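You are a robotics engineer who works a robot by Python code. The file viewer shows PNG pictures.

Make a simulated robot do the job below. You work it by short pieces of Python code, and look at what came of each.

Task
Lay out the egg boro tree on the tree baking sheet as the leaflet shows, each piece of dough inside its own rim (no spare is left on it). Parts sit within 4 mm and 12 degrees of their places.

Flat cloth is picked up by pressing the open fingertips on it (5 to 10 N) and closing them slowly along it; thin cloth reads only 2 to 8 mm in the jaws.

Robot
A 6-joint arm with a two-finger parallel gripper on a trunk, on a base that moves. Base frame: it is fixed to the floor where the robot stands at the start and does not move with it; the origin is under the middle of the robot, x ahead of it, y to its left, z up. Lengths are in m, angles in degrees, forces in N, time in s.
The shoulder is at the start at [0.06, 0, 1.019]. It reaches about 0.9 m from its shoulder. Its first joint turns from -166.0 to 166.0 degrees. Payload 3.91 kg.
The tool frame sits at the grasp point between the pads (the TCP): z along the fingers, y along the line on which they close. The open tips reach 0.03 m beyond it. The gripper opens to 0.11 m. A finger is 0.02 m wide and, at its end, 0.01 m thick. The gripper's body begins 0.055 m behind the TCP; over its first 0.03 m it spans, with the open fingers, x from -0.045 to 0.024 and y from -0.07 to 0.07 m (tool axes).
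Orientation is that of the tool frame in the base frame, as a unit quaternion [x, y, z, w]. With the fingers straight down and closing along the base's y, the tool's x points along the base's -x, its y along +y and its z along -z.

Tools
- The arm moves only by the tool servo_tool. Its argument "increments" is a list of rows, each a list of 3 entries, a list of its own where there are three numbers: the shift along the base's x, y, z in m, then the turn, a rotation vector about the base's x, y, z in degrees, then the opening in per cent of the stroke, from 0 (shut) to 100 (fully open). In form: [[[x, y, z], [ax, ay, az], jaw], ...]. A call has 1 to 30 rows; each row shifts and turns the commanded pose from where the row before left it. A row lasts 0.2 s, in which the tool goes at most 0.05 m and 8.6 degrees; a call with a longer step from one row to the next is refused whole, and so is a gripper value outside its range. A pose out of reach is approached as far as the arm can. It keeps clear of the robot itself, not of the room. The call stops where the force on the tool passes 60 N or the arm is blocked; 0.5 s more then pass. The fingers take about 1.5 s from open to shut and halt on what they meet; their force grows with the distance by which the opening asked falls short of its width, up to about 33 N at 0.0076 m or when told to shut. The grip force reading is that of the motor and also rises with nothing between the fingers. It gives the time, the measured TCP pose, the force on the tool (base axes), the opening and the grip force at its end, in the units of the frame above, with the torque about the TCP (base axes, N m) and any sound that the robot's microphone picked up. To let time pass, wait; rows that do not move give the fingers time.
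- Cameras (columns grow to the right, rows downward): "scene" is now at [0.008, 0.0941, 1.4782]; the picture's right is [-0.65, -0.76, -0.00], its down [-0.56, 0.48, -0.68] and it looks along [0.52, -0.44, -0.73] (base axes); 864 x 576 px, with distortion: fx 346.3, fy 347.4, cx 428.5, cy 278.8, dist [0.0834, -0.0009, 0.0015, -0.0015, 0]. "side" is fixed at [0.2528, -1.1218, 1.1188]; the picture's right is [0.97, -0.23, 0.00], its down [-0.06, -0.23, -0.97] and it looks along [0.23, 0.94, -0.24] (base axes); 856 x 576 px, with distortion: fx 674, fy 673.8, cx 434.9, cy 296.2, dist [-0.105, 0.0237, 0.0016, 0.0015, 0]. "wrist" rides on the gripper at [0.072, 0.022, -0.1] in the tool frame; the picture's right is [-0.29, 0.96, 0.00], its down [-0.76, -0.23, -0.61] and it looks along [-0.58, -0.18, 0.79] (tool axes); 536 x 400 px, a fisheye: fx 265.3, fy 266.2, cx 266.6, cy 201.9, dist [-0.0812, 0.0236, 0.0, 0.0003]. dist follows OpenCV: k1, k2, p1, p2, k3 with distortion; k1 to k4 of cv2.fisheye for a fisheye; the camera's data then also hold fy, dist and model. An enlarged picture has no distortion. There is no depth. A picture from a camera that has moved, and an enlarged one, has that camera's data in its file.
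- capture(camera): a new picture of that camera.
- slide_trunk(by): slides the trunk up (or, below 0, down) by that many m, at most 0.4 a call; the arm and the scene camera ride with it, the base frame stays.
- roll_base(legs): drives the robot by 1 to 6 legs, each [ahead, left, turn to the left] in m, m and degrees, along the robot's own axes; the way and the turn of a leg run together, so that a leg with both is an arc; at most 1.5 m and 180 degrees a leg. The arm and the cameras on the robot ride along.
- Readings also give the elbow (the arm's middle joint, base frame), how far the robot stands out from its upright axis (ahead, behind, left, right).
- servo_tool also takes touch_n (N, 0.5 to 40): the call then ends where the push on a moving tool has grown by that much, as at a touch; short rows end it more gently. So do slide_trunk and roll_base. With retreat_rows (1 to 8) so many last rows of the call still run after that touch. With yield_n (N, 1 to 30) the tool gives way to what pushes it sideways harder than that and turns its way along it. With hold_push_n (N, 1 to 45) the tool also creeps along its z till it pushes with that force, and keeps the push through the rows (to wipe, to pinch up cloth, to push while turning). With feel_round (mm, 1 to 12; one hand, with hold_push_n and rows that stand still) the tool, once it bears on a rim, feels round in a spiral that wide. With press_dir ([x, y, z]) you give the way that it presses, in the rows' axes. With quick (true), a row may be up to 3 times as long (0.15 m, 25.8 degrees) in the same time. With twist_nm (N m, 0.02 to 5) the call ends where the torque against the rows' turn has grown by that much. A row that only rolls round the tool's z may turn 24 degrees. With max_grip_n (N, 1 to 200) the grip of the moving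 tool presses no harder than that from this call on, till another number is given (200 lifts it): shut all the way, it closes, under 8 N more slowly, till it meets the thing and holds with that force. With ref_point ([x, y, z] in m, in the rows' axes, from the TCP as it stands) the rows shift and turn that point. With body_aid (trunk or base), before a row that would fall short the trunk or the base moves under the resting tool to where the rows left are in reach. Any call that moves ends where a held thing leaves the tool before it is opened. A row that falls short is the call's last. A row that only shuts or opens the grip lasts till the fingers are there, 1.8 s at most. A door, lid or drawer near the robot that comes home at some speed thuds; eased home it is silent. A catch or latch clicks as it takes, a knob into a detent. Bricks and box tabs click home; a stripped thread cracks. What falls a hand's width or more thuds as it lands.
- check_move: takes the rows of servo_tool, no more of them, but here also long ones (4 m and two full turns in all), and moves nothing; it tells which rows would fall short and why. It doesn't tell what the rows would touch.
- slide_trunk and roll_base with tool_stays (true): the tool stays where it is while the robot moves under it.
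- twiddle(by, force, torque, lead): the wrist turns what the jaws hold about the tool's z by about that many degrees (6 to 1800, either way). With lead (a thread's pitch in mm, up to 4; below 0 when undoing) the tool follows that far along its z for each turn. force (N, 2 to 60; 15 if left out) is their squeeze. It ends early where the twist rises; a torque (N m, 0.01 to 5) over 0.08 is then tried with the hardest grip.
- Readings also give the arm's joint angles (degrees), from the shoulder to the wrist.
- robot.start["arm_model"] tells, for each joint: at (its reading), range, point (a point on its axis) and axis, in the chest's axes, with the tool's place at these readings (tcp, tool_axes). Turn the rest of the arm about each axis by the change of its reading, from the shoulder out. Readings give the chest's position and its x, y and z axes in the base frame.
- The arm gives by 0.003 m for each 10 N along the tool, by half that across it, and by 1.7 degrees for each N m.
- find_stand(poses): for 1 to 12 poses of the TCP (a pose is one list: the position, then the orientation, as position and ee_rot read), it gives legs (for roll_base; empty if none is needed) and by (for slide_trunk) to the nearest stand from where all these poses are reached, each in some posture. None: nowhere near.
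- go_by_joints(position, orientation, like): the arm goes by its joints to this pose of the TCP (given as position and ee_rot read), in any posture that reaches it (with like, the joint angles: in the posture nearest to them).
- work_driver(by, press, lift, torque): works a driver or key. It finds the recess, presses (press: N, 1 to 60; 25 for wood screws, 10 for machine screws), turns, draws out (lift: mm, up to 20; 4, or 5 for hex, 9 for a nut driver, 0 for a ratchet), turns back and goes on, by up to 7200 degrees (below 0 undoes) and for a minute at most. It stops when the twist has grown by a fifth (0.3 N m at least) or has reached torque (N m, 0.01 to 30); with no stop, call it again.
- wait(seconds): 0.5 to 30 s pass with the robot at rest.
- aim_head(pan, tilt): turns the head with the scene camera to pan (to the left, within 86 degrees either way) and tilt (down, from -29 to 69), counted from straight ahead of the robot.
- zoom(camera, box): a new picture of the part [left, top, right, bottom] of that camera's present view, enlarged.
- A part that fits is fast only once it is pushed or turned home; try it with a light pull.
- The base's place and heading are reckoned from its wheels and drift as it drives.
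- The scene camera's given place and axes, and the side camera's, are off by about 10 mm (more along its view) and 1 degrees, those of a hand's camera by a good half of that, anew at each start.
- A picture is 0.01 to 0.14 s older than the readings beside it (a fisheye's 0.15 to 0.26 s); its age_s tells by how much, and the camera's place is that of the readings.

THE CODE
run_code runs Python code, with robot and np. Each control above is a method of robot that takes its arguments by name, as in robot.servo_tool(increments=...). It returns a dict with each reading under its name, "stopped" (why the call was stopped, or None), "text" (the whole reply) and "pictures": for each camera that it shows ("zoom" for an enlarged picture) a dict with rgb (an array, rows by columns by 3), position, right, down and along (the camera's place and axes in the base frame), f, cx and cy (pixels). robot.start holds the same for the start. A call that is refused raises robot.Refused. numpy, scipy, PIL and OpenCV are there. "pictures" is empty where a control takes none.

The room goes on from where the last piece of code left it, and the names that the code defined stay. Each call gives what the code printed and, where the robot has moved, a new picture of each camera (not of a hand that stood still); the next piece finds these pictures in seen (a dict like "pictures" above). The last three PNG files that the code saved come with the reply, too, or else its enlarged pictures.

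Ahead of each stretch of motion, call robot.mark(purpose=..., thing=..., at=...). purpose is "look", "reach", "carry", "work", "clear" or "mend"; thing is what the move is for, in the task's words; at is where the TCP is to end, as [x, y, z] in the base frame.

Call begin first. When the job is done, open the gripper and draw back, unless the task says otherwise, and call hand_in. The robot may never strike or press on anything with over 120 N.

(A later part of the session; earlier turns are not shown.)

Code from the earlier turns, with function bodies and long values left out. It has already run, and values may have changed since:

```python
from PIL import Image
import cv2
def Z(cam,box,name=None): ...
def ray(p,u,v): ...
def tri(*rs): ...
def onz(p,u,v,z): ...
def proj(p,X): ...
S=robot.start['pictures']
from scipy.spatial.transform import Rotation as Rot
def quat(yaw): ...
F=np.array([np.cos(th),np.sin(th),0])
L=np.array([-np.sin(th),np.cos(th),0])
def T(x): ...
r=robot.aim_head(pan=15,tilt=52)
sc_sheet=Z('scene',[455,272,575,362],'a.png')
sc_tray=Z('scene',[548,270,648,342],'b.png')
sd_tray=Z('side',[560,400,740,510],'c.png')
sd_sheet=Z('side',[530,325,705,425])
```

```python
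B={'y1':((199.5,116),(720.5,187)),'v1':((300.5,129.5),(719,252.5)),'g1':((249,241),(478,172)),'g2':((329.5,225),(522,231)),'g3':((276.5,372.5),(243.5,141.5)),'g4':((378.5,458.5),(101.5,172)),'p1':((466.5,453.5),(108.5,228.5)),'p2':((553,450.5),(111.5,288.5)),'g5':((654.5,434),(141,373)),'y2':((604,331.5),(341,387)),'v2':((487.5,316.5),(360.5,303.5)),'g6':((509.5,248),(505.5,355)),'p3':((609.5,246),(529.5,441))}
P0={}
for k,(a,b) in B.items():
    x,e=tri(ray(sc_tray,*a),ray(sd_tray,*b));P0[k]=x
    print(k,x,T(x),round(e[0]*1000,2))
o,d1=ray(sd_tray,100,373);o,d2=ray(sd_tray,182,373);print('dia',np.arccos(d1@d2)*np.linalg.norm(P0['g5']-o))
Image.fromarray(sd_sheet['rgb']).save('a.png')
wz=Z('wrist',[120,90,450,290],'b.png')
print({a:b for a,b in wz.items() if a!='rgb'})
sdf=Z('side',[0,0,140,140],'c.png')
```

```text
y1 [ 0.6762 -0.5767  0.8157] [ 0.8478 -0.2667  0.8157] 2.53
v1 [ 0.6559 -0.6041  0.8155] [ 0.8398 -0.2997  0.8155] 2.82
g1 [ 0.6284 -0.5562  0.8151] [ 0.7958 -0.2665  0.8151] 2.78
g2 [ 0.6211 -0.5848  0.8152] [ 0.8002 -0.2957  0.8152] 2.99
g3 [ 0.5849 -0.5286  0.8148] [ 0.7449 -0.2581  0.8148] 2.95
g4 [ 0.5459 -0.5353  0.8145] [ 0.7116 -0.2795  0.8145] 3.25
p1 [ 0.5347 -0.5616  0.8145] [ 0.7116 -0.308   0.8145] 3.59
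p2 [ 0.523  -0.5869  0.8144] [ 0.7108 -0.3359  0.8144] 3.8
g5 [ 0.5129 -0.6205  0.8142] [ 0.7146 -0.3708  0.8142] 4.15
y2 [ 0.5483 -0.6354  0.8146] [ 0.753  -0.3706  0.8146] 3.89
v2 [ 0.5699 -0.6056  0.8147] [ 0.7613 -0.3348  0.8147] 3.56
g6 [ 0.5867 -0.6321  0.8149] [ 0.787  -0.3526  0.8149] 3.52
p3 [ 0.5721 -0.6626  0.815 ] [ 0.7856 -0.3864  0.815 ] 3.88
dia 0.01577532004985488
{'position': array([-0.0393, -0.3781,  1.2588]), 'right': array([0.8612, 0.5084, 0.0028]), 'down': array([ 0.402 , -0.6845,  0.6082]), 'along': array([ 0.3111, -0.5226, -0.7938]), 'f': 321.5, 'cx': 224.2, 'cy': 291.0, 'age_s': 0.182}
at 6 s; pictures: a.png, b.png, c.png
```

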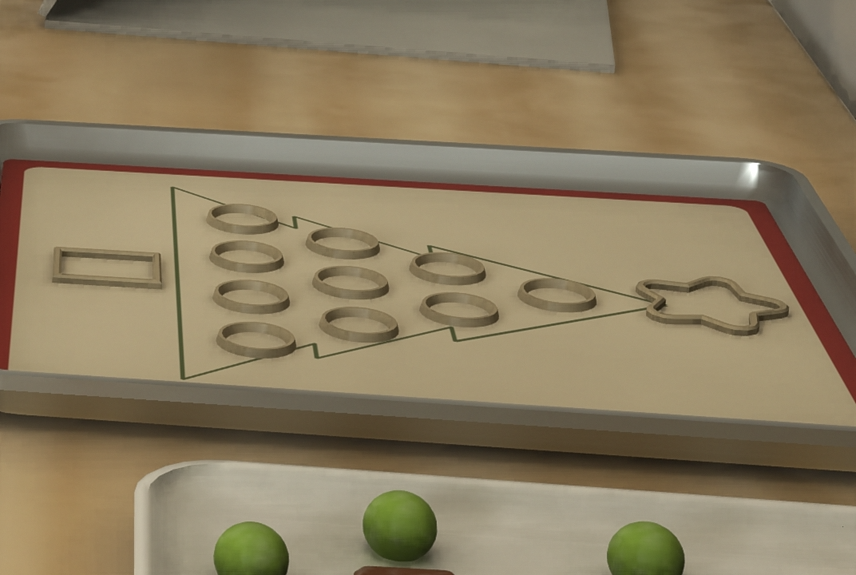

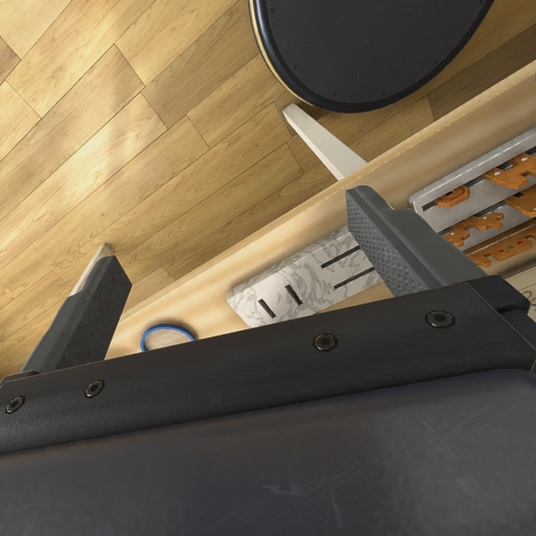

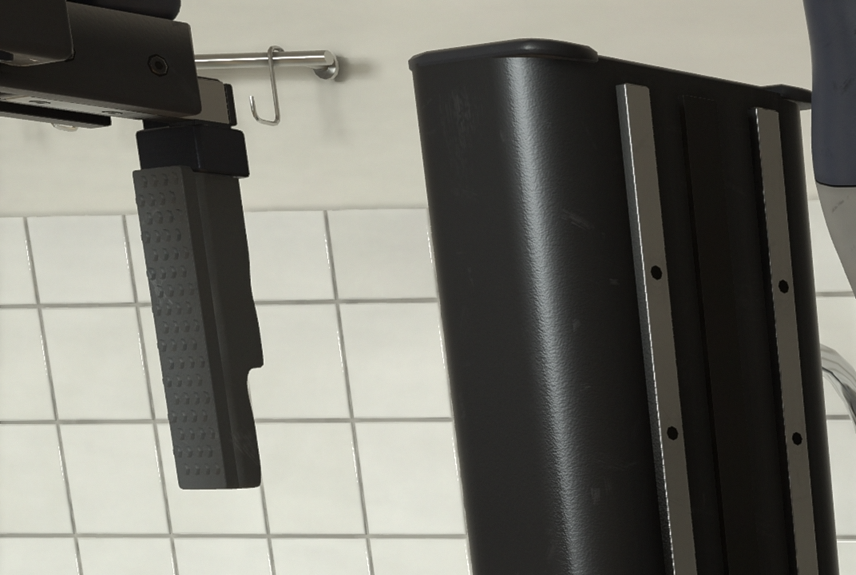

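```python
RG={'r1':((388,198),(557,291)),'r2':((363,253.5),(447,265)),'r3':((438.5,250),(458,306)),'r4':((338,312),(342,240)),'r5':((414,308),(350,279)),'r6':((490,304),(358,321)),'r7':((312,372),(242,215)),'r8':((389.5,368),(246,253)),'r9':((467,364.5),(251,293)),'r10':((544,361),(256,336)),
'cBL':((251,420),(172,187)),'cBR':((625,401),(183,378)),'cML':((287,342),(295,217)),'cMR':((554,328),(317,357)),'cUL':((316,263),(430,246)),'cUR':((489,255),(455,340))}
for k,(a,b) in RG.items():
    x,e=tri(ray(sc_sheet,*a),ray(sd_sheet,*b));P0[k]=x
    print(k,x,T(x),round(e[0]*1000,2))
def rect(p,c,z,half=0.03,n=600,grid=True):
    # top view, up = table forward, right = table right
    s=(np.arange(n)-(n-1)/2)*2*half/n
    U,V=np.meshgrid(s,s)
    X=np.array([c[0],c[1],z])+(-V)[...,None]*F+(-U)[...,None]*L
    uv=proj(p,X.reshape(-1,3)).reshape(n,n,2).astype(np.float32)
    im=cv2.remap(p['rgb'],uv[...,0],uv[...,1],cv2.INTER_CUBIC)
    return im
st={'s0':((439,111),(793,346)),'s1':((494,136),(750,376)),'s2':((494,179),(638,356)),'s3':((436,181),(627,311)),'s4':((402,139),(720,305))}
for k,(a,b) in st.items():
    x,e=tri(ray(sc_tray,*a),ray(sd_tray,*b));P0[k]=x
    print(k,x,T(x),round(e[0]*1000,2))
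c=np.mean([P0[k] for k in st],0);print('star',c,T(c))
for k in st:
    d=T(P0[k]-c);print(np.degrees(np.arctan2(d[1],d[0])),np.linalg.norm(d[:2]))
sr={'q0':((364,85),(787,306)),'q1':((412,111),(748,330)),'q2':((406,151),(652,316)),'q3':((351,154),(641,284)),'q4':((325,115),(722,278))}
for k,(a,b) in sr.items():
    x,e=tri(ray(sc_sheet,*a),ray(sd_sheet,*b));P0[k]=x
c2=np.mean([P0[k] for k in sr],0);print('star rim',c2,T(c2))
for k in sr:
    d=T(P0[k]-c2);print(np.degrees(np.arctan2(d[1],d[0])),np.linalg.norm(d[:2]))
a=rect(sc_tray,onz(sc_tray,430,290,0.815),0.815,0.1,800);b=rect(sc_sheet,onz(sc_sheet,414,290,0.811),0.811,0.1,800)
Image.fromarray(np.hstack([b,a])).save('a.png')
```

```text
r1 [ 0.7025 -0.3963  0.8112] [ 0.8015 -0.0903  0.8112] 1.73
r2 [ 0.6843 -0.3708  0.8111] [ 0.7748 -0.0739  0.8111] 1.45
r3 [ 0.6715 -0.3996  0.811 ] [ 0.7743 -0.1055  0.811 ] 1.66
r4 [ 0.6658 -0.3454  0.811 ] [ 0.7479 -0.0578  0.811 ] 1.41
r5 [ 0.6534 -0.3741  0.8109] [ 0.7476 -0.089   0.8109] 1.63
r6 [ 0.6409 -0.4028  0.8107] [ 0.7473 -0.1204  0.8107] 1.79
r7 [ 0.6475 -0.3201  0.8113] [ 0.7211 -0.0417  0.8113] 1.34
r8 [ 0.635  -0.3488  0.811 ] [ 0.7208 -0.0729  0.811 ] 1.5
r9 [ 0.6225 -0.3774  0.8107] [ 0.7205 -0.1042  0.8107] 1.88
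r10 [ 0.61   -0.406   0.8104] [ 0.7202 -0.1354  0.8104] 2.21
cBL [ 0.641  -0.2873  0.8095] [ 0.7023 -0.014   0.8095] 0.95
cBR [ 0.5814 -0.4241  0.8087] [ 0.7009 -0.1632  0.8087] 2.34
cML [ 0.6643 -0.3199  0.8093] [ 0.7365 -0.035   0.8093] 1.24
cMR [ 0.6206 -0.4198  0.8091] [ 0.7353 -0.1439  0.8091] 1.99
cUL [ 0.6899 -0.3516  0.8095] [ 0.7725 -0.0541  0.8095] 1.2
cUR [ 0.6607 -0.4177  0.8093] [ 0.7714 -0.1263  0.8093] 1.79
s0 [ 0.6389 -0.6494  0.8193] [ 0.8419 -0.3481  0.8193] 3.46
s1 [ 0.6224 -0.6583  0.8196] [ 0.8301 -0.3628  0.8196] 3.8
s2 [ 0.6082 -0.6447  0.8189] [ 0.8117 -0.3558  0.8189] 2.88
s3 [ 0.6172 -0.6273  0.8184] [ 0.8133 -0.3363  0.8184] 3.24
s4 [ 0.6362 -0.6301  0.8186] [ 0.8319 -0.3314  0.8186] 3.65
star [ 0.6246 -0.642   0.8189] [ 0.8258 -0.3469  0.8189]
-4.405327356796898 0.016146248992153313
-74.76404916163702 0.016462347270267248
-147.57549469008092 0.016614909009932396
139.75880386169226 0.016374319875522625
68.46434025939288 0.016614617214641206
star rim [ 0.7378 -0.413   0.811 ] [ 0.8405 -0.0919  0.811 ]
-2.4701155811107767 0.019634464676284675
-73.06522868029204 0.019920364440338043
-144.5275643186991 0.019805166473706823
141.6573494827808 0.01975593254737456
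72.03676355941475 0.020120879825628653
at 6 s; pictures: a.png
```

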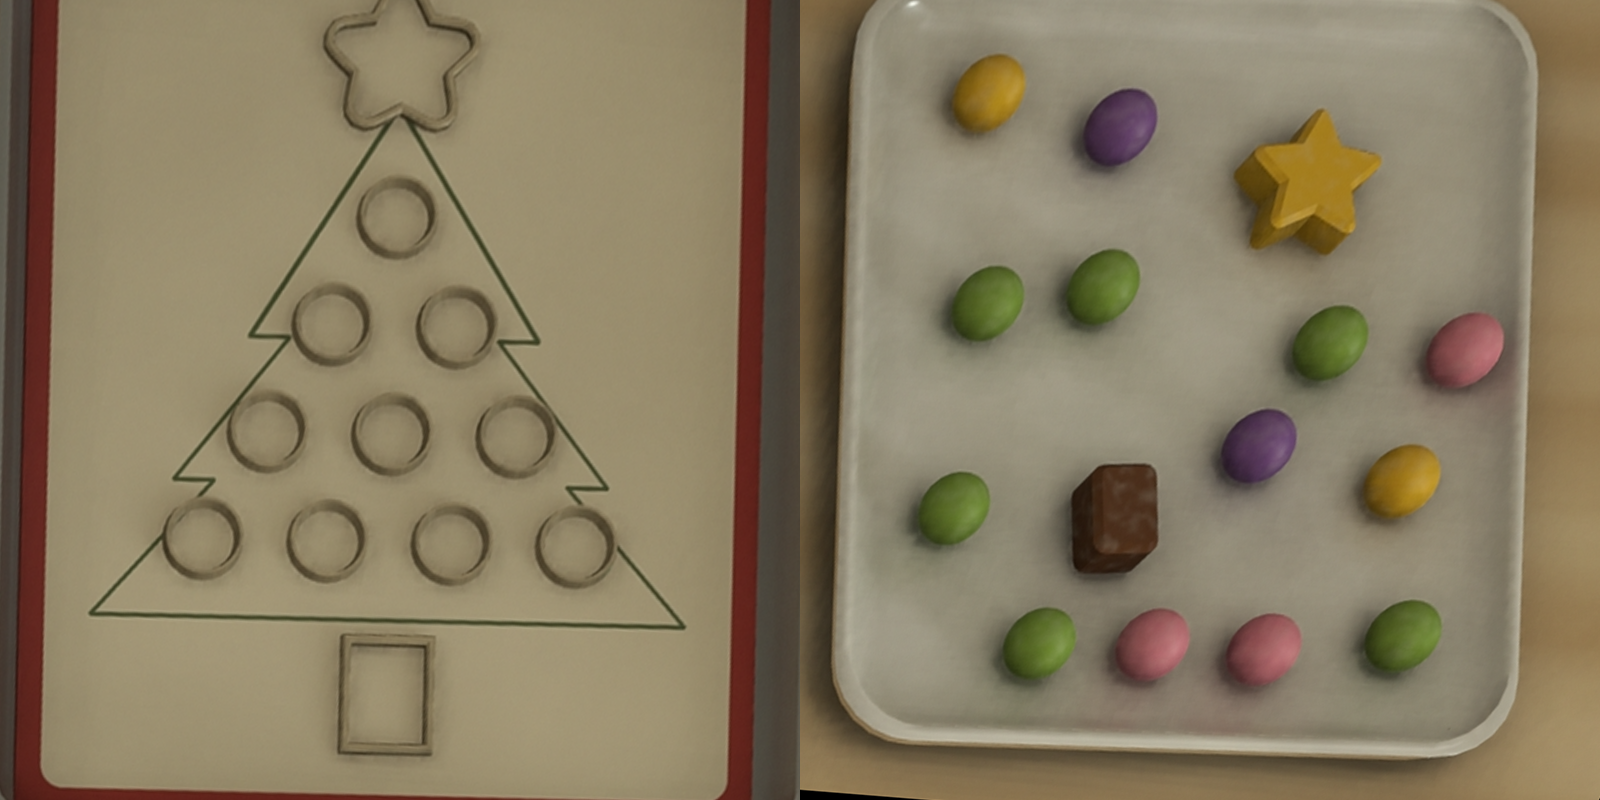

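```python
for uv in [(150,130),(135,70),(135,30),(56,45),(5,90)]:
    o,d=ray(S['side'],*uv);print(uv,o+d*(-0.405-o[1])/d[1]-np.array(robot.start['position']))
sc=seen['scene']
print('table back',[T(onz(sc,*uv,0.806)) for uv in [(440,272),(660,265),(100,289)]],T(onz(sc_sheet,20,5,0.806)))
print('table back side',T(onz(sd_sheet,772,2,0.806)),T(onz(sd_sheet,854,118,0.806)))
last=r
def yaw_of(q):
    R=Rot.from_quat(q).as_matrix();return np.degrees(np.arctan2(-R[0,1],R[1,1]))
def Rdown(yaw): return Rot.from_euler('z',yaw,degrees=True)*Rot.from_quat([0,1,0,0])
def bez(ctrl,n=400):
    t=np.linspace(0,1,n)[:,None];P=[np.array(c,float)[None]+0*t for c in ctrl]
    while len(P)>1: P=[(1-t)*a+t*b for a,b in zip(P[:-1],P[1:])]
    return P[0]
def rows_for(path,R0,R1,jaw0,jaw1,vmax=0.04,nmin=3,rot=(0,1),jw=(0,1)):
    s=np.r_[0,np.cumsum(np.linalg.norm(np.diff(path,axis=0),axis=1))]+np.arange(len(path))*1e-12
    rv=(R1*R0.inv()).as_rotvec(degrees=True)
    for n in range(nmin,31):
        t=np.linspace(0,1,n+1);u=0.8*(3*t**2-2*t**3)+0.2*t
        pts=np.stack([np.interp(u*s[-1],s,path[:,i]) for i in range(3)],1)
        tr=np.clip((t-rot[0])/(rot[1]-rot[0]),0,1);ur=0.4*(3*tr**2-2*tr**3)+0.6*tr
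        dp=np.diff(pts,axis=0);dr=np.diff(ur)[:,None]*rv
        if np.linalg.norm(dp,axis=1).max()<=vmax and np.linalg.norm(dr,axis=1).max()<=8.4: break
    tj=np.clip((t[1:]-jw[0])/(jw[1]-jw[0]),0,1)
    return [[dp[i].tolist(),dr[i].tolist(),float((jaw0+(jaw1-jaw0)*tj[i])/0.11*100)] for i in range(n)]
star0=c.copy()
tgt=np.r_[star0[:2],0.945]-0.02*F+0.01*L
p0=np.array(last['position'])
rows=rows_for(bez([p0,[0.45,-0.60,1.10],tgt]),Rot.from_quat(last['ee_rot']),Rdown(-8.7),0.11,0.044,vmax=0.048,jw=(0,0.7))
print(len(rows));print(robot.check_move(increments=rows)['text'])
rv=(Rdown(-8.7)*Rot.from_quat(last['ee_rot']).inv()).as_rotvec(degrees=True).tolist()
chk=[[(tgt-p0).tolist(),rv,40],[(np.r_[star0[:2],0.835]-tgt).tolist(),[0,0,0],40],[(np.r_[(P0['y1']-star0)[:2],0]).tolist(),[0,0,0],40]]
print(robot.check_move(increments=chk)['text'])
```

```text
(150, 130) [0.0307 0.0002 0.0834]
(135, 70) [0.0206 0.0002 0.1413]
(135, 30) [0.0231 0.0002 0.179 ]
(56, 45) [-0.0512  0.0002  0.1658]
(5, 90) [-0.1021  0.0002  0.125 ]
table back [array([0.9252, 0.0805, 0.806 ]), array([ 0.9006, -0.5524,  0.806 ]), array([0.9392, 0.9833, 0.806 ])] [0.9198 0.051  0.806 ]
table back side [0.9218 0.2435 0.806 ] [0.9202 0.1034 0.806 ]
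20
every row is in reach
every row is in reach
at 6 s; pictures: scene, wrist, side
```

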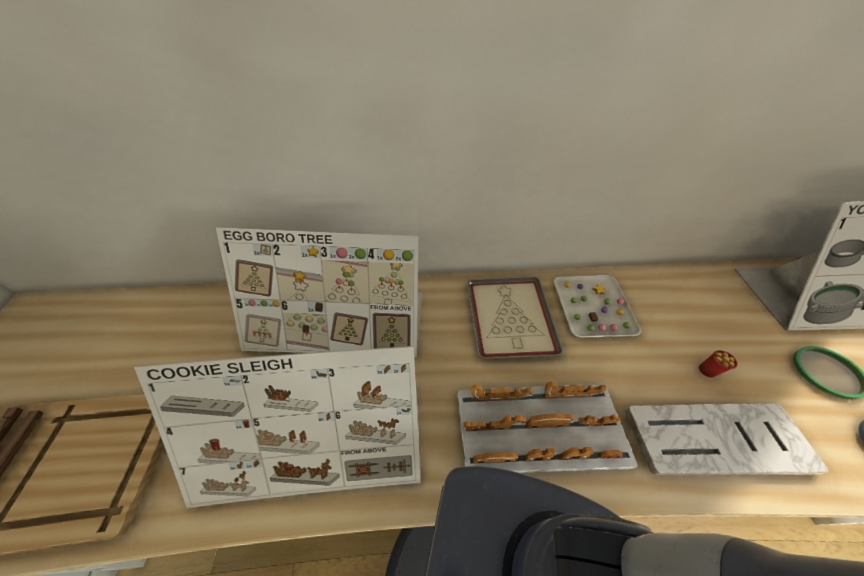

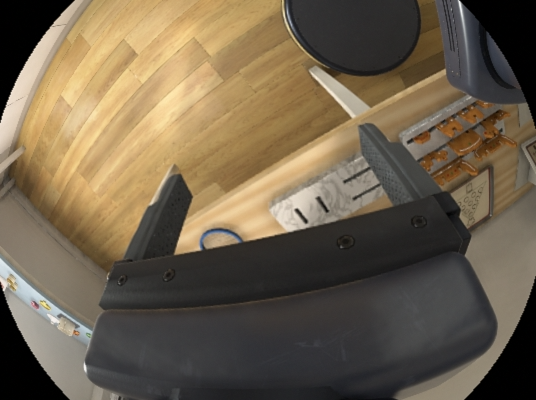

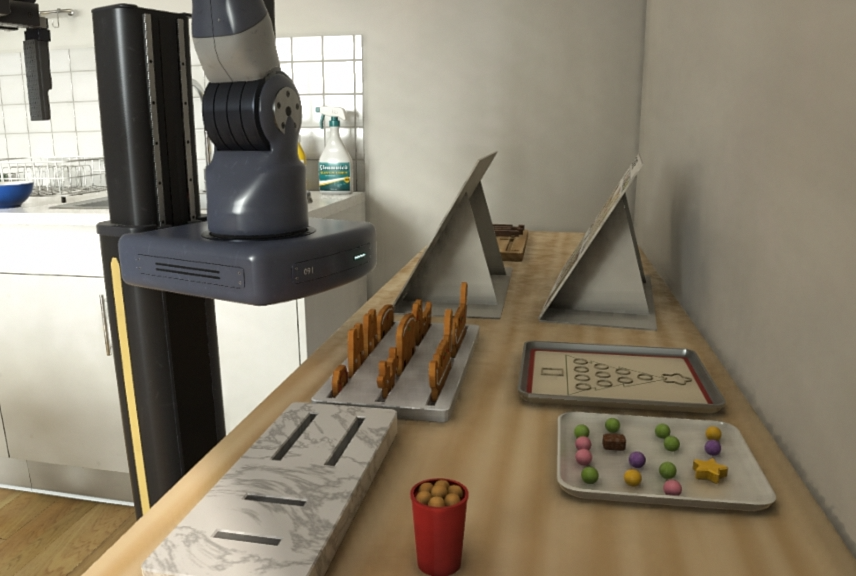

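```python
wf_open=[Z('wrist',[130,160,210,240]),Z('wrist',[345,110,425,190])]
st_open=last
tgt=np.r_[star0[:2],0.95]-0.04*F+0.01*L
rows=rows_for(bez([p0,[0.42,-0.59,1.10],tgt]),Rot.from_quat(last['ee_rot']),Rdown(-8.7),0.11,0.044,vmax=0.048,jw=(0,0.7))
robot.mark(purpose='reach',thing='star of dough',at=[float(star0[0]),float(star0[1]),0.841])
last=robot.servo_tool(increments=rows);print(tgt);print(last['text'])
```

```text
[ 0.5917 -0.6171  0.95  ]
clock: 11.1
position: [0.5924, -0.6168, 0.9496]
ee_rot: [0.075, 0.997, 0.001, 0.003]
ft_force: [0.3, -0.7, -0.1]
torque: [-0.01, 0.02, 0.01]
gripper_width: 0.0442
gripper_force: 0.0
joint angles: [12.6, 64.7, 0.0, 49.6, 0.3, 65.6, -46.6]
elbow: [0.4235, -0.3755, 1.3215]
joints allow a turn about the tool's z of: [210.0, -120.0]
trunk travel left (down, up): [-0.579, 0.011]
robot x, y, heading: [0.197, -0.0788, -42.4]
stands out: [0.709, 0.296, 0.296, 0.296]
chest position: [0.1976, -0.0759, 1.1381]
chest axes: [[0.7369, -0.6761, -0.0012], [0.6761, 0.7369, -0.0001], [0.0009, -0.0008, 1.0]]
head pan, tilt: [15.0, 51.9]
at 11 s; pictures: scene, wrist, side, 029_zoom.png, 030_zoom.png
```

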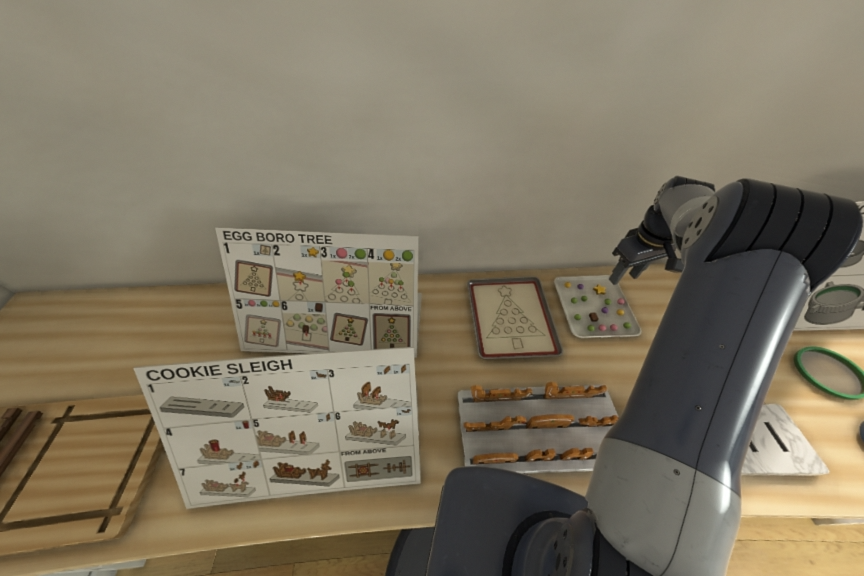

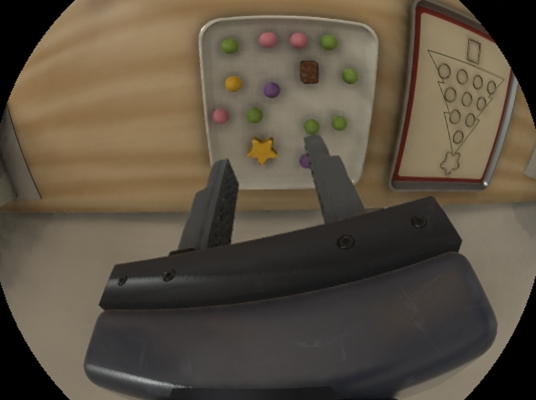

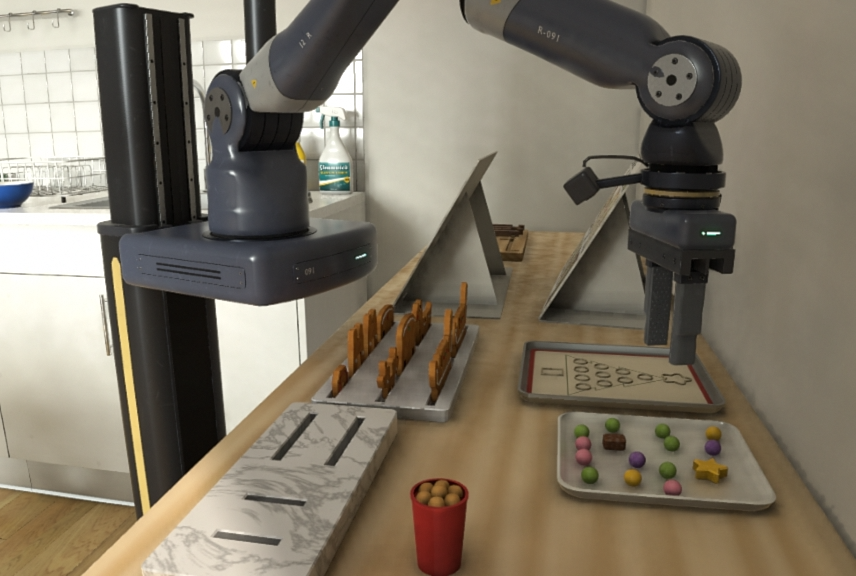

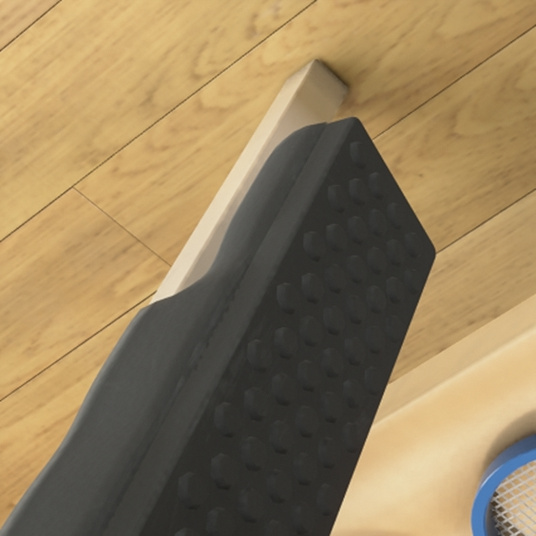

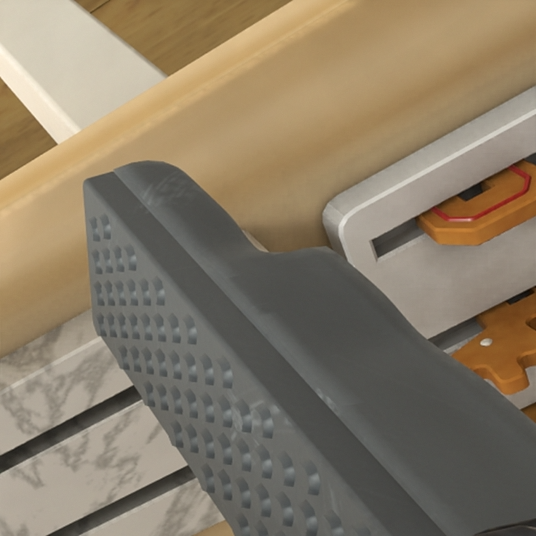

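```python
stA=last
wA_tray=Z('wrist',[205,15,365,175],'a.png')
wA_fing=Z('wrist',[205,105,335,235],'b.png')
wA_sheet=Z('wrist',[400,30,535,180],'c.png')
for p in (wA_tray,wA_fing,wA_sheet,*wf_open): print({a:b for a,b in p.items() if a!='rgb'})
for n,p in zip('abc',(wA_tray,wA_fing,wA_sheet)): Image.fromarray(p['rgb']).resize((1072,1072),Image.BICUBIC).save(n+'.png')
```

```text
{'position': array([ 0.5238, -0.5846,  1.0491]), 'right': array([0.4304, 0.9027, 0.0037]), 'down': array([ 0.7136, -0.3428,  0.611 ]), 'along': array([ 0.5527, -0.2603, -0.7916]), 'f': 617.7, 'cx': 203.7, 'cy': 598.5, 'age_s': 0.201}
{'position': array([ 0.5238, -0.5846,  1.0491]), 'right': array([0.4304, 0.9027, 0.0037]), 'down': array([ 0.7136, -0.3428,  0.611 ]), 'along': array([ 0.5527, -0.2603, -0.7916]), 'f': 1004.6, 'cx': 252.9, 'cy': 402.7, 'age_s': 0.201}
{'position': array([ 0.5238, -0.5846,  1.0491]), 'right': array([0.4304, 0.9027, 0.0037]), 'down': array([ 0.7136, -0.3428,  0.611 ]), 'along': array([ 0.5527, -0.2603, -0.7916]), 'f': 261.2, 'cx': -24.4, 'cy': 560.0, 'age_s': 0.201}
{'position': array([-0.0393, -0.3781,  1.2588]), 'right': array([0.8612, 0.5084, 0.0028]), 'down': array([ 0.402 , -0.6845,  0.6082]), 'along': array([ 0.3111, -0.5226, -0.7938]), 'f': 1450.4, 'cx': 851.4, 'cy': 279.9, 'age_s': 0.182}
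{'position': array([-0.0393, -0.3781,  1.2588]), 'right': array([0.8612, 0.5084, 0.0028]), 'down': array([ 0.402 , -0.6845,  0.6082]), 'along': array([ 0.3111, -0.5226, -0.7938]), 'f': 1205.8, 'cx': -370.5, 'cy': 557.8, 'age_s': 0.182}
at 11 s; pictures: a.png, b.png, c.png
```

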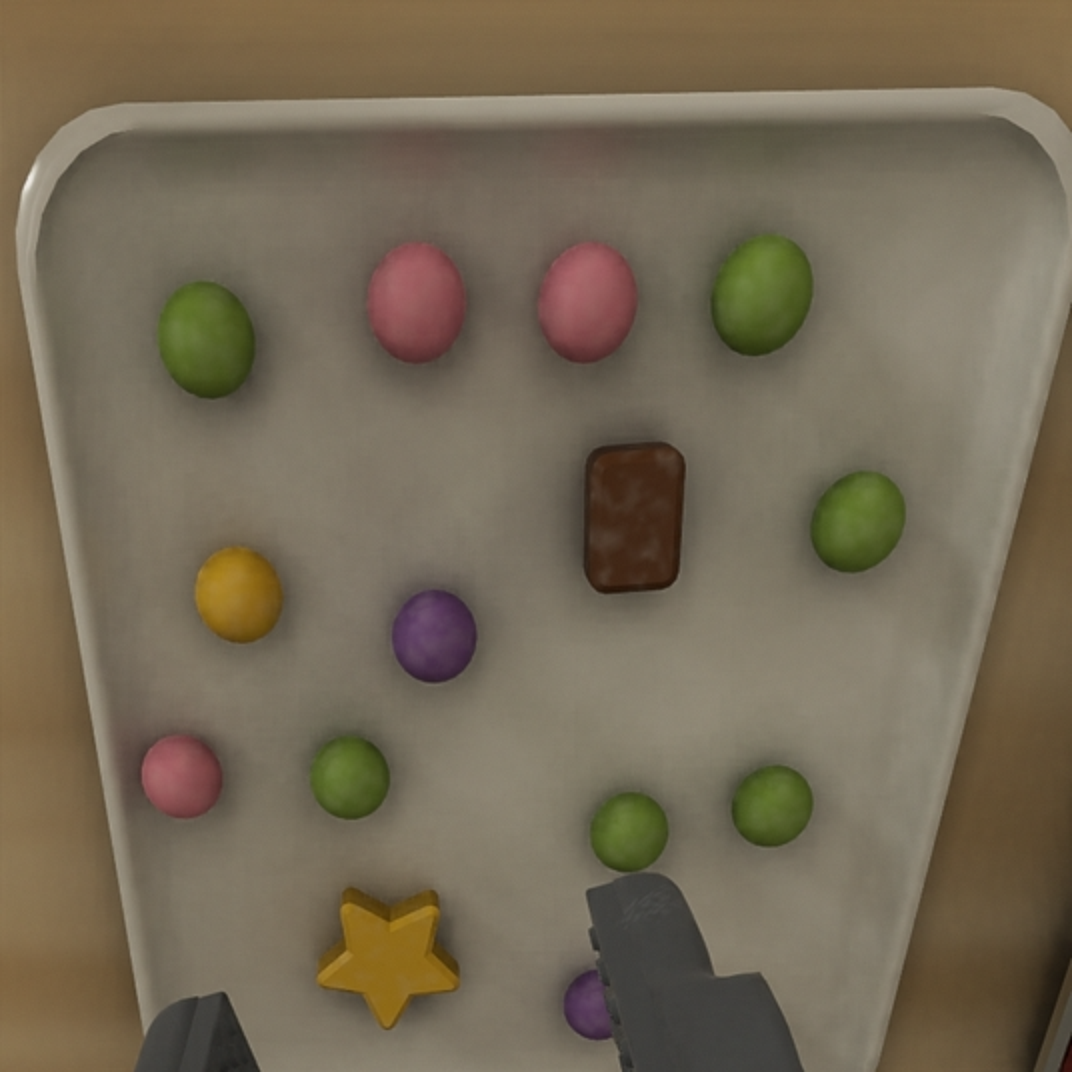

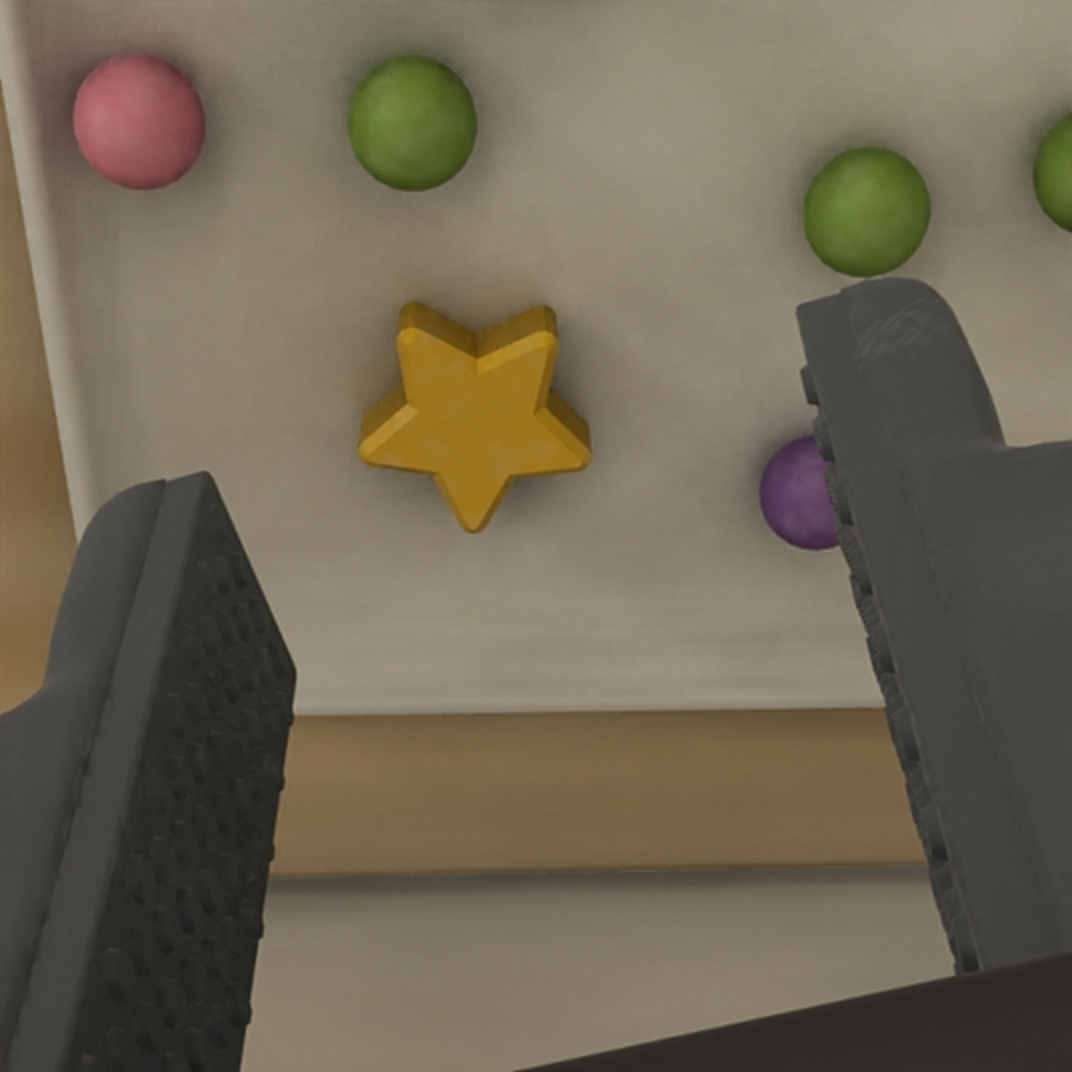

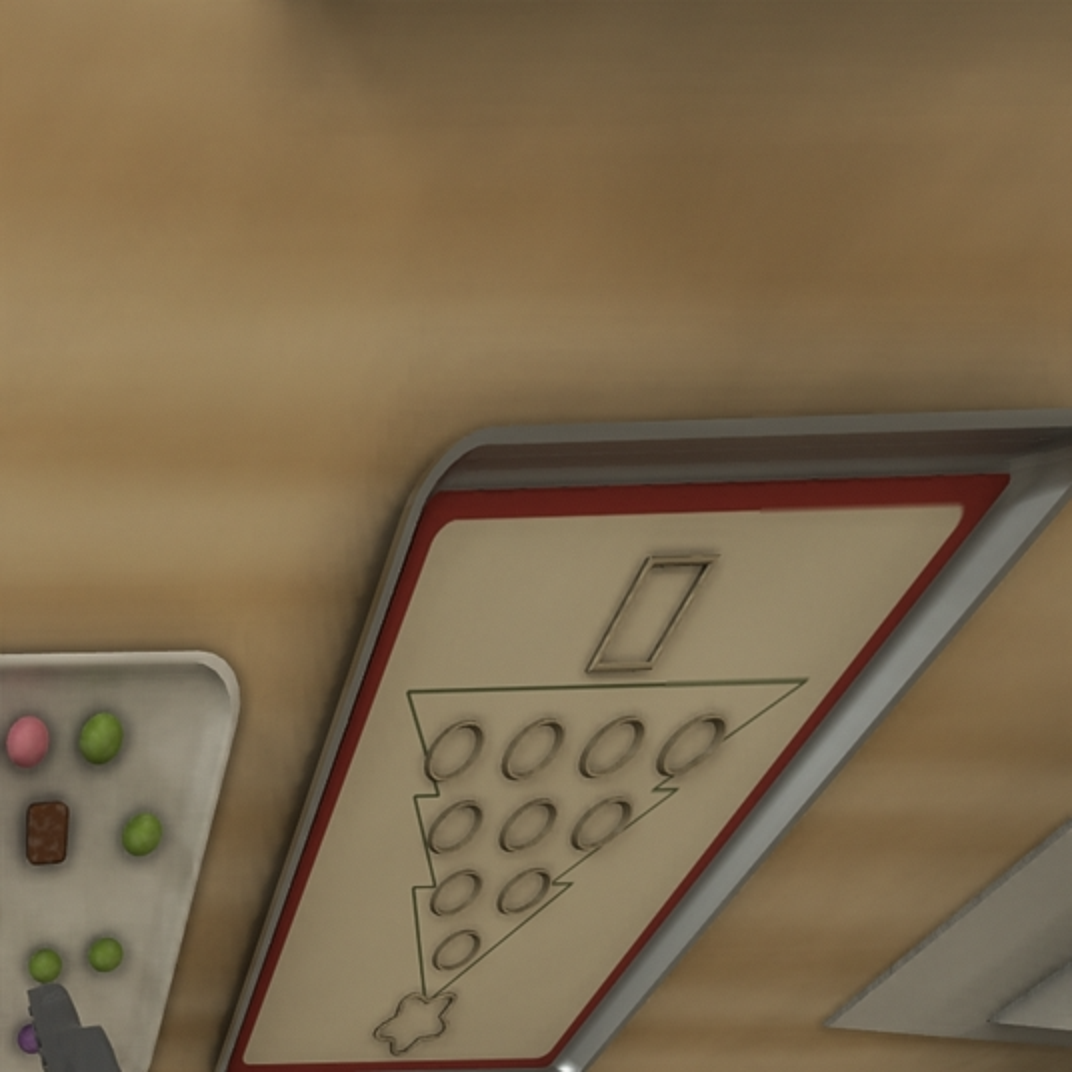

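```python
sdA=Z('side',[615,295,735,375],'a.png')
scA=Z('scene',[555,255,675,335],'b.png')
scA_sheet=Z('scene',[455,272,575,362],'c.png')
for p in (sdA,scA,scA_sheet): print({a:b for a,b in p.items() if a!='rgb'})
```

```text
{'position': array([ 0.2528, -1.1218,  1.1188]), 'right': array([ 0.9728, -0.2318,  0.    ]), 'down': array([-0.0557, -0.2339, -0.9707]), 'along': array([ 0.225 ,  0.9442, -0.2405]), 'f': 4622.6, 'cx': -1243.2, 'cy': 17.1, 'age_s': 0.032}
{'position': array([0.3326, 0.0377, 1.5908]), 'right': array([-0.4625, -0.8866, -0.0002]), 'down': array([-0.6984,  0.3645, -0.6159]), 'along': array([ 0.5462, -0.2847, -0.7878]), 'f': 2529.4, 'cx': -893.6, 'cy': 172.0, 'age_s': 0.05}
{'position': array([0.3326, 0.0377, 1.5908]), 'right': array([-0.4625, -0.8866, -0.0002]), 'down': array([-0.6984,  0.3645, -0.6159]), 'along': array([ 0.5462, -0.2847, -0.7878]), 'f': 2235.4, 'cx': -120.3, 'cy': 43.5, 'age_s': 0.05}
at 11 s; pictures: a.png, b.png, c.png
```

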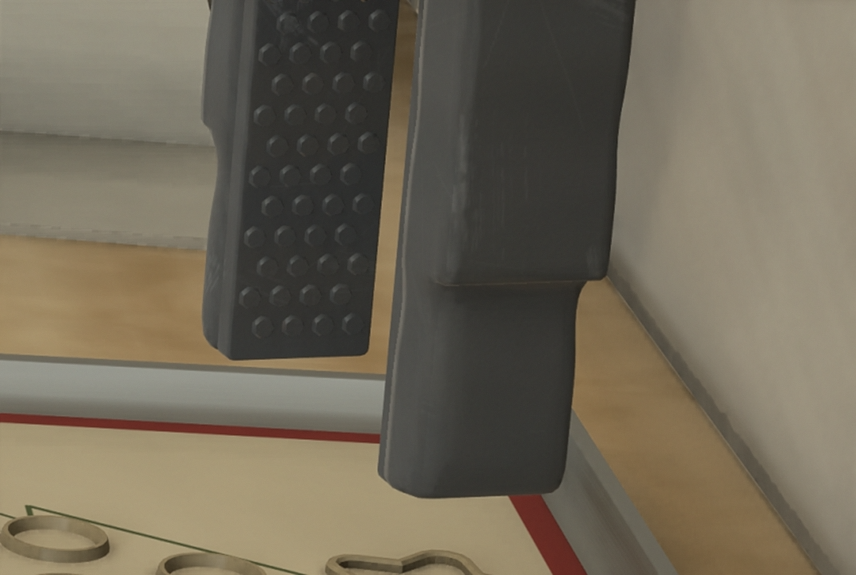

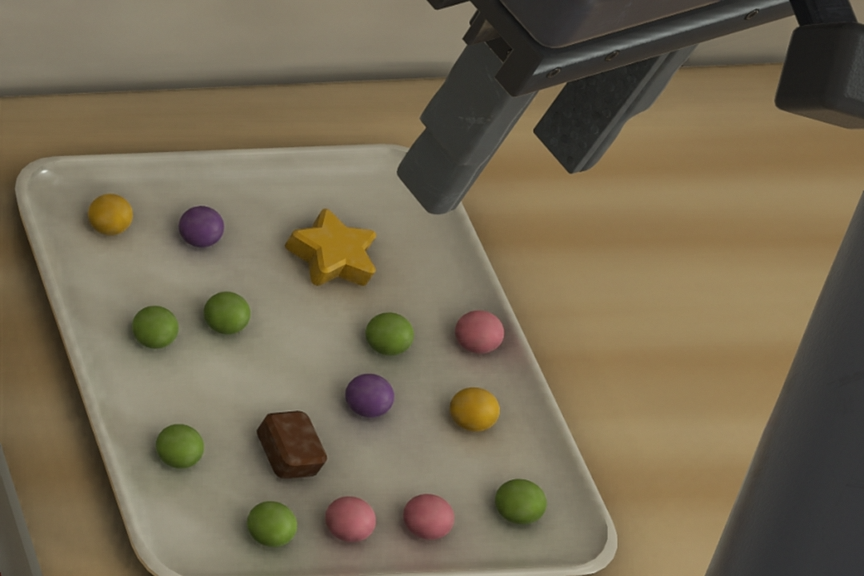

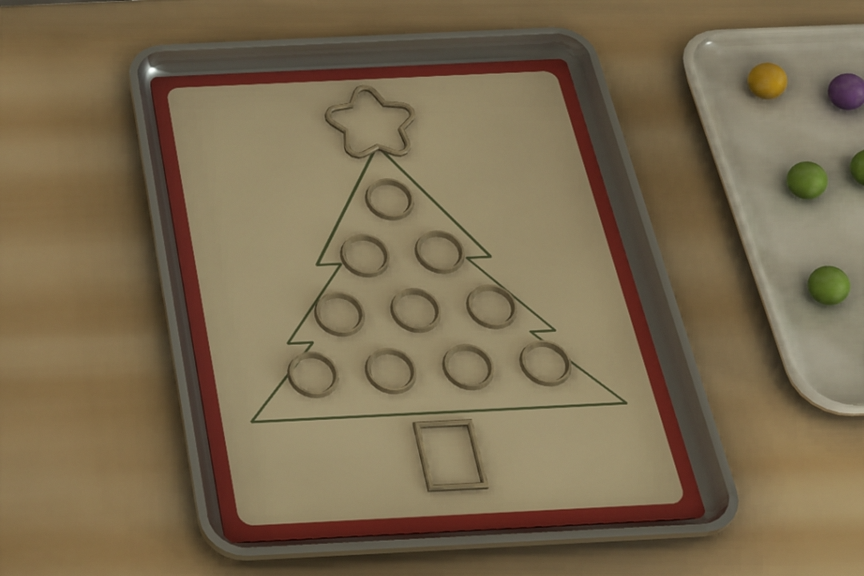

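```python
from scipy.optimize import least_squares
def camR(p):
    M=np.array([p['right'],p['down'],p['along']],float).T
    u,s,vt=np.linalg.svd(M);return u@vt
ms=[(robot.start,S['wrist']),(st_open,wf_open[0]),(stA,wA_tray)]
Rm=Rot.from_matrix([Rot.from_quat(s['ee_rot']).as_matrix().T@camR(p) for s,p in ms]).mean().as_matrix()
def toolR(p): return camR(p)@Rm.T
for s,p in ms: print(toolR(p).T@(p['position']-np.array(s['position'])))
h=lambda u,v:((u+0.5)/2-0.5,(v+0.5)/2-0.5)
OBS=[] # (camkey,pic,name,uv,sigma_px)
FOBS=[] # (camkey,pic,(pos,R,width),sx,sy,uv,sigma)
for k,(a,b) in B.items():
    OBS+=[('sc0',sc_tray,k,a,1),('side',sd_tray,k,b,1)]
for k,(a,b) in RG.items():
    OBS+=[('sc0',sc_sheet,k,a,1.2),('side',sd_sheet,k,b,1.2)]
for k,uv in {'g5':(207,340),'p2':(416.5,302),'p1':(587.5,302),'g4':(762,295),'g3':(858,521.5),'y2':(238.5,594.5),'v2':(434.5,636),'p3':(181.5,776.5),'g6':(350,777.5),'g2':(629.5,832),'g1':(772.5,806)}.items(): OBS.append(('wrist',wA_tray,k,h(*uv),0.4))
for k,uv in {'cBL':(806,680),'cBR':(409,692),'cML':(677,790),'cMR':(416,796),'cUL':(572,884),'cUR':(414,888)}.items(): OBS.append(('wrist',wA_sheet,k,h(*uv),0.6))
for k,uv in {'y1':(110.5,214),'v1':(201.5,226.5),'g1':(155.5,327),'g2':(227.5,312.5),'g6':(389.5,333),'p3':(479.5,331.5),'v2':(369.5,395),'y2':(475,409),'g3':(179.5,445.5),'g4':(272,523.5),'p1':(350.5,519),'p2':(428.5,516),'g5':(520.5,501)}.items(): OBS.append(('scA',scA,k,uv,1))
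for k,uv in {'cBL':(252,422),'cBR':(627,403),'cML':(288,343.5),'cMR':(555,330),'cUL':(317,265),'cUR':(490.5,256.5)}.items(): OBS.append(('scA',scA_sheet,k,uv,1.2))
tO=(np.array(st_open['position']),toolR(wf_open[0]),0.1102);tA=(np.array(stA['position']),toolR(wA_tray),0.0442)
FOBS+=[('wrist',wf_open[0],tO,1,-1,(357,116),2),('wrist',wf_open[0],tO,-1,-1,(437,253),2),('wrist',wf_open[1],tO,1,1,(83,180),2),('wrist',wf_open[1],tO,-1,1,(95,335),3),
('wrist',wA_fing,tA,1,-1,h(208,470),1),('wrist',wA_fing,tA,-1,-1,h(297,672),1),('wrist',wA_fing,tA,1,1,h(796,306),1),
('side',sdA,tA,1,1,(231,360),1.5),('side',sdA,tA,-1,1,(368,354),1.5),('scA',scA,tA,-1,-1,(533,131),1),('scA',scA,tA,1,-1,(571,173),1),
('side',sdf,tO,1,1,(179,488),12),('side',sdf,tO,-1,1,(226,488),12)]
def corr(p,c):
    R=camR(p);q=dict(p);q['position']=np.array(p['position'])+R@c[:3]
    R2=R@Rot.from_rotvec(c[3:]).as_matrix();q['right'],q['down'],q['along']=R2.T;return q
def BA(verbose=True):
    global CAL,PT,FG
    cams=sorted({o[0] for o in OBS});names=sorted({o[2] for o in OBS})
    def unpack(x):
        C={k:x[6*i:6*i+6] for i,k in enumerate(cams)};n=6*len(cams)
        Pp={k:x[n+3*i:n+3*i+3] for i,k in enumerate(names)}
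        return C,Pp,x[-2:]
    def res(x):
        C,Pp,g=unpack(x);out=[];cache={}
        def cp(ck,p):
            if id(p) not in cache: cache[id(p)]=corr(p,C[ck])
            return cache[id(p)]
        for ck,p,k,uv,s in OBS: out+=list((proj(cp(ck,p),Pp[k])[0]-uv)/s)
        for ck,p,(t,R,w),sx,sy,uv,s in FOBS: out+=list((proj(cp(ck,p),t+R@np.array([sx*(0.01+g[0]),sy*(w/2+g[1]),0.03]))[0]-uv)/s)
        for k in cams:
            sp,sr_=(0.005,0.01) if k=='wrist' else (0.012,0.02)
            out+=list(C[k][:3]/sp)+list(C[k][3:]/sr_)
        out+=list((C['sc0']-C['scA'])/np.array([.001]*3+[.001]*3))
        for grp in (list(B),[k for k in names if k[0]=='c'],[k for k in names if k[0]=='r']):
            z=np.array([Pp[k][2] for k in grp]);out+=list((z-z.mean())/0.0003)
        out+=list(g/0.001)
        return np.array(out)
    x0=np.r_[np.zeros(6*len(cams)),np.concatenate([P0[k] for k in names]),0,0]
    sol=least_squares(res,x0,x_scale=0.001,loss='soft_l1',f_scale=2)
    CAL,PT,FG=unpack(sol.x);rr=res(sol.x)
    sd=np.sqrt(np.diag(np.linalg.inv(sol.jac.T@sol.jac)));_,SD,_=unpack(sd)
    print('rms',np.sqrt(np.mean(rr**2)),'finger',FG)
    for k in cams: print(k,CAL[k][:3]*1000,np.degrees(CAL[k][3:]))
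    n=2*len(OBS);print('finger res',rr[n:n+2*len(FOBS)].round(1))
    for i,o in enumerate(OBS):
        if np.abs(rr[2*i:2*i+2]).max()>2.5: print('big',o[0],o[2],rr[2*i:2*i+2])
    if verbose:
        for k in names: print(k,PT[k],T(PT[k]),(SD[k]*1000).round(2))
BA()
```

```text
[ 0.0714  0.0212 -0.1002]
[ 0.0713  0.022  -0.1006]
[ 0.0722  0.0217 -0.0998]
rms 0.6876643422727643 finger [-0.0003  0.0008]
sc0 [-2.3217 -8.422  13.9109] [-0.2074  0.0109 -0.0398]
scA [-2.3939 -8.4656 14.1166] [-0.2092  0.0153 -0.0616]
side [-9.0742  0.788   3.9932] [-0.3288  1.1512  0.1676]
wrist [-2.7447  3.953  -6.1896] [-0.1064  0.252   0.1834]
finger res [-2.5 -3.  -1.9 -3.4 -2.1 -4.2 -1.7 -5.8  0.6  2.4  0.7  2.4  1.1  1.4 -0.4 -0.7  0.4 -0.1 -1.1 -0.2 -1.3  0.9  0.4  0.1  0.4  0. ]
cBL [ 0.6515 -0.2906  0.8031] [ 0.7133 -0.0129  0.8031] [1.2  1.18 0.73]
cBR [ 0.5906 -0.426   0.8032] [ 0.7101 -0.1614  0.8032] [0.68 0.76 0.64]
cML [ 0.6747 -0.3229  0.803 ] [ 0.7472 -0.0336  0.803 ] [1.16 1.05 0.71]
cMR [ 0.63   -0.4216  0.8032] [ 0.7447 -0.1419  0.8032] [0.77 0.75 0.65]
cUL [ 0.7002 -0.3543  0.8031] [ 0.783  -0.0526  0.8031] [1.13 0.94 0.7 ]
cUR [ 0.6704 -0.4199  0.8032] [ 0.7812 -0.1246  0.8032] [0.87 0.74 0.65]
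g1 [ 0.637  -0.5569  0.8095] [ 0.804  -0.2638  0.8095] [0.41 0.33 0.48]
g2 [ 0.6295 -0.5851  0.8096] [ 0.8081 -0.2926  0.8096] [0.35 0.29 0.47]
g3 [ 0.5933 -0.5294  0.8095] [ 0.753  -0.2555  0.8095] [0.38 0.4  0.49]
g4 [ 0.554  -0.536   0.8096] [ 0.7194 -0.277   0.8096] [0.33 0.43 0.49]
g5 [ 0.5204 -0.6201  0.8095] [ 0.7214 -0.3675  0.8095] [0.35 0.34 0.48]
g6 [ 0.5947 -0.6318  0.8096] [ 0.7943 -0.3492  0.8096] [0.29 0.27 0.46]
p1 [ 0.5427 -0.5619  0.8096] [ 0.7191 -0.3052  0.8096] [0.3  0.38 0.48]
p2 [ 0.5307 -0.5869  0.8096] [ 0.7179 -0.3329  0.8096] [0.3  0.35 0.48]
p3 [ 0.5799 -0.662   0.8096] [ 0.7925 -0.3828  0.8096] [0.33 0.3  0.46]
r1 [ 0.7127 -0.3989  0.8048] [ 0.8118 -0.0887  0.8048] [1.07 0.88 0.68]
r10 [ 0.6195 -0.4081  0.8047] [ 0.7297 -0.1336  0.8047] [0.81 0.86 0.67]
r2 [ 0.6944 -0.3734  0.8047] [ 0.7851 -0.0724  0.8047] [1.09 0.94 0.69]
r3 [ 0.6814 -0.402   0.8048] [ 0.7843 -0.1038  0.8048] [0.97 0.86 0.67]
r4 [ 0.676  -0.3482  0.8047] [ 0.7583 -0.0564  0.8047] [1.11 1.02 0.7 ]
r5 [ 0.6633 -0.3766  0.8047] [ 0.7577 -0.0875  0.8047] [1.   0.93 0.69]
r6 [ 0.6505 -0.405   0.8047] [ 0.757  -0.1186  0.8047] [0.89 0.85 0.67]
r7 [ 0.6578 -0.323   0.8049] [ 0.7317 -0.0403  0.8049] [1.15 1.1  0.72]
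r8 [ 0.645  -0.3514  0.8048] [ 0.731  -0.0714  0.8048] [1.03 1.01 0.7 ]
r9 [ 0.6322 -0.3798  0.8048] [ 0.7304 -0.1026  0.8048] [0.92 0.93 0.68]
v1 [ 0.6646 -0.6045  0.8096] [ 0.8479 -0.2967  0.8096] [0.46 0.4  0.47]
v2 [ 0.5779 -0.6055  0.8095] [ 0.7686 -0.3315  0.8095] [0.27 0.27 0.47]
y1 [ 0.6851 -0.5775  0.8097] [ 0.8563 -0.2639  0.8097] [0.54 0.44 0.48]
y2 [ 0.5559 -0.6349  0.8095] [ 0.7598 -0.3672  0.8095] [0.31 0.28 0.47]
at 11 s; pictures: none, as the robot has not moved
```

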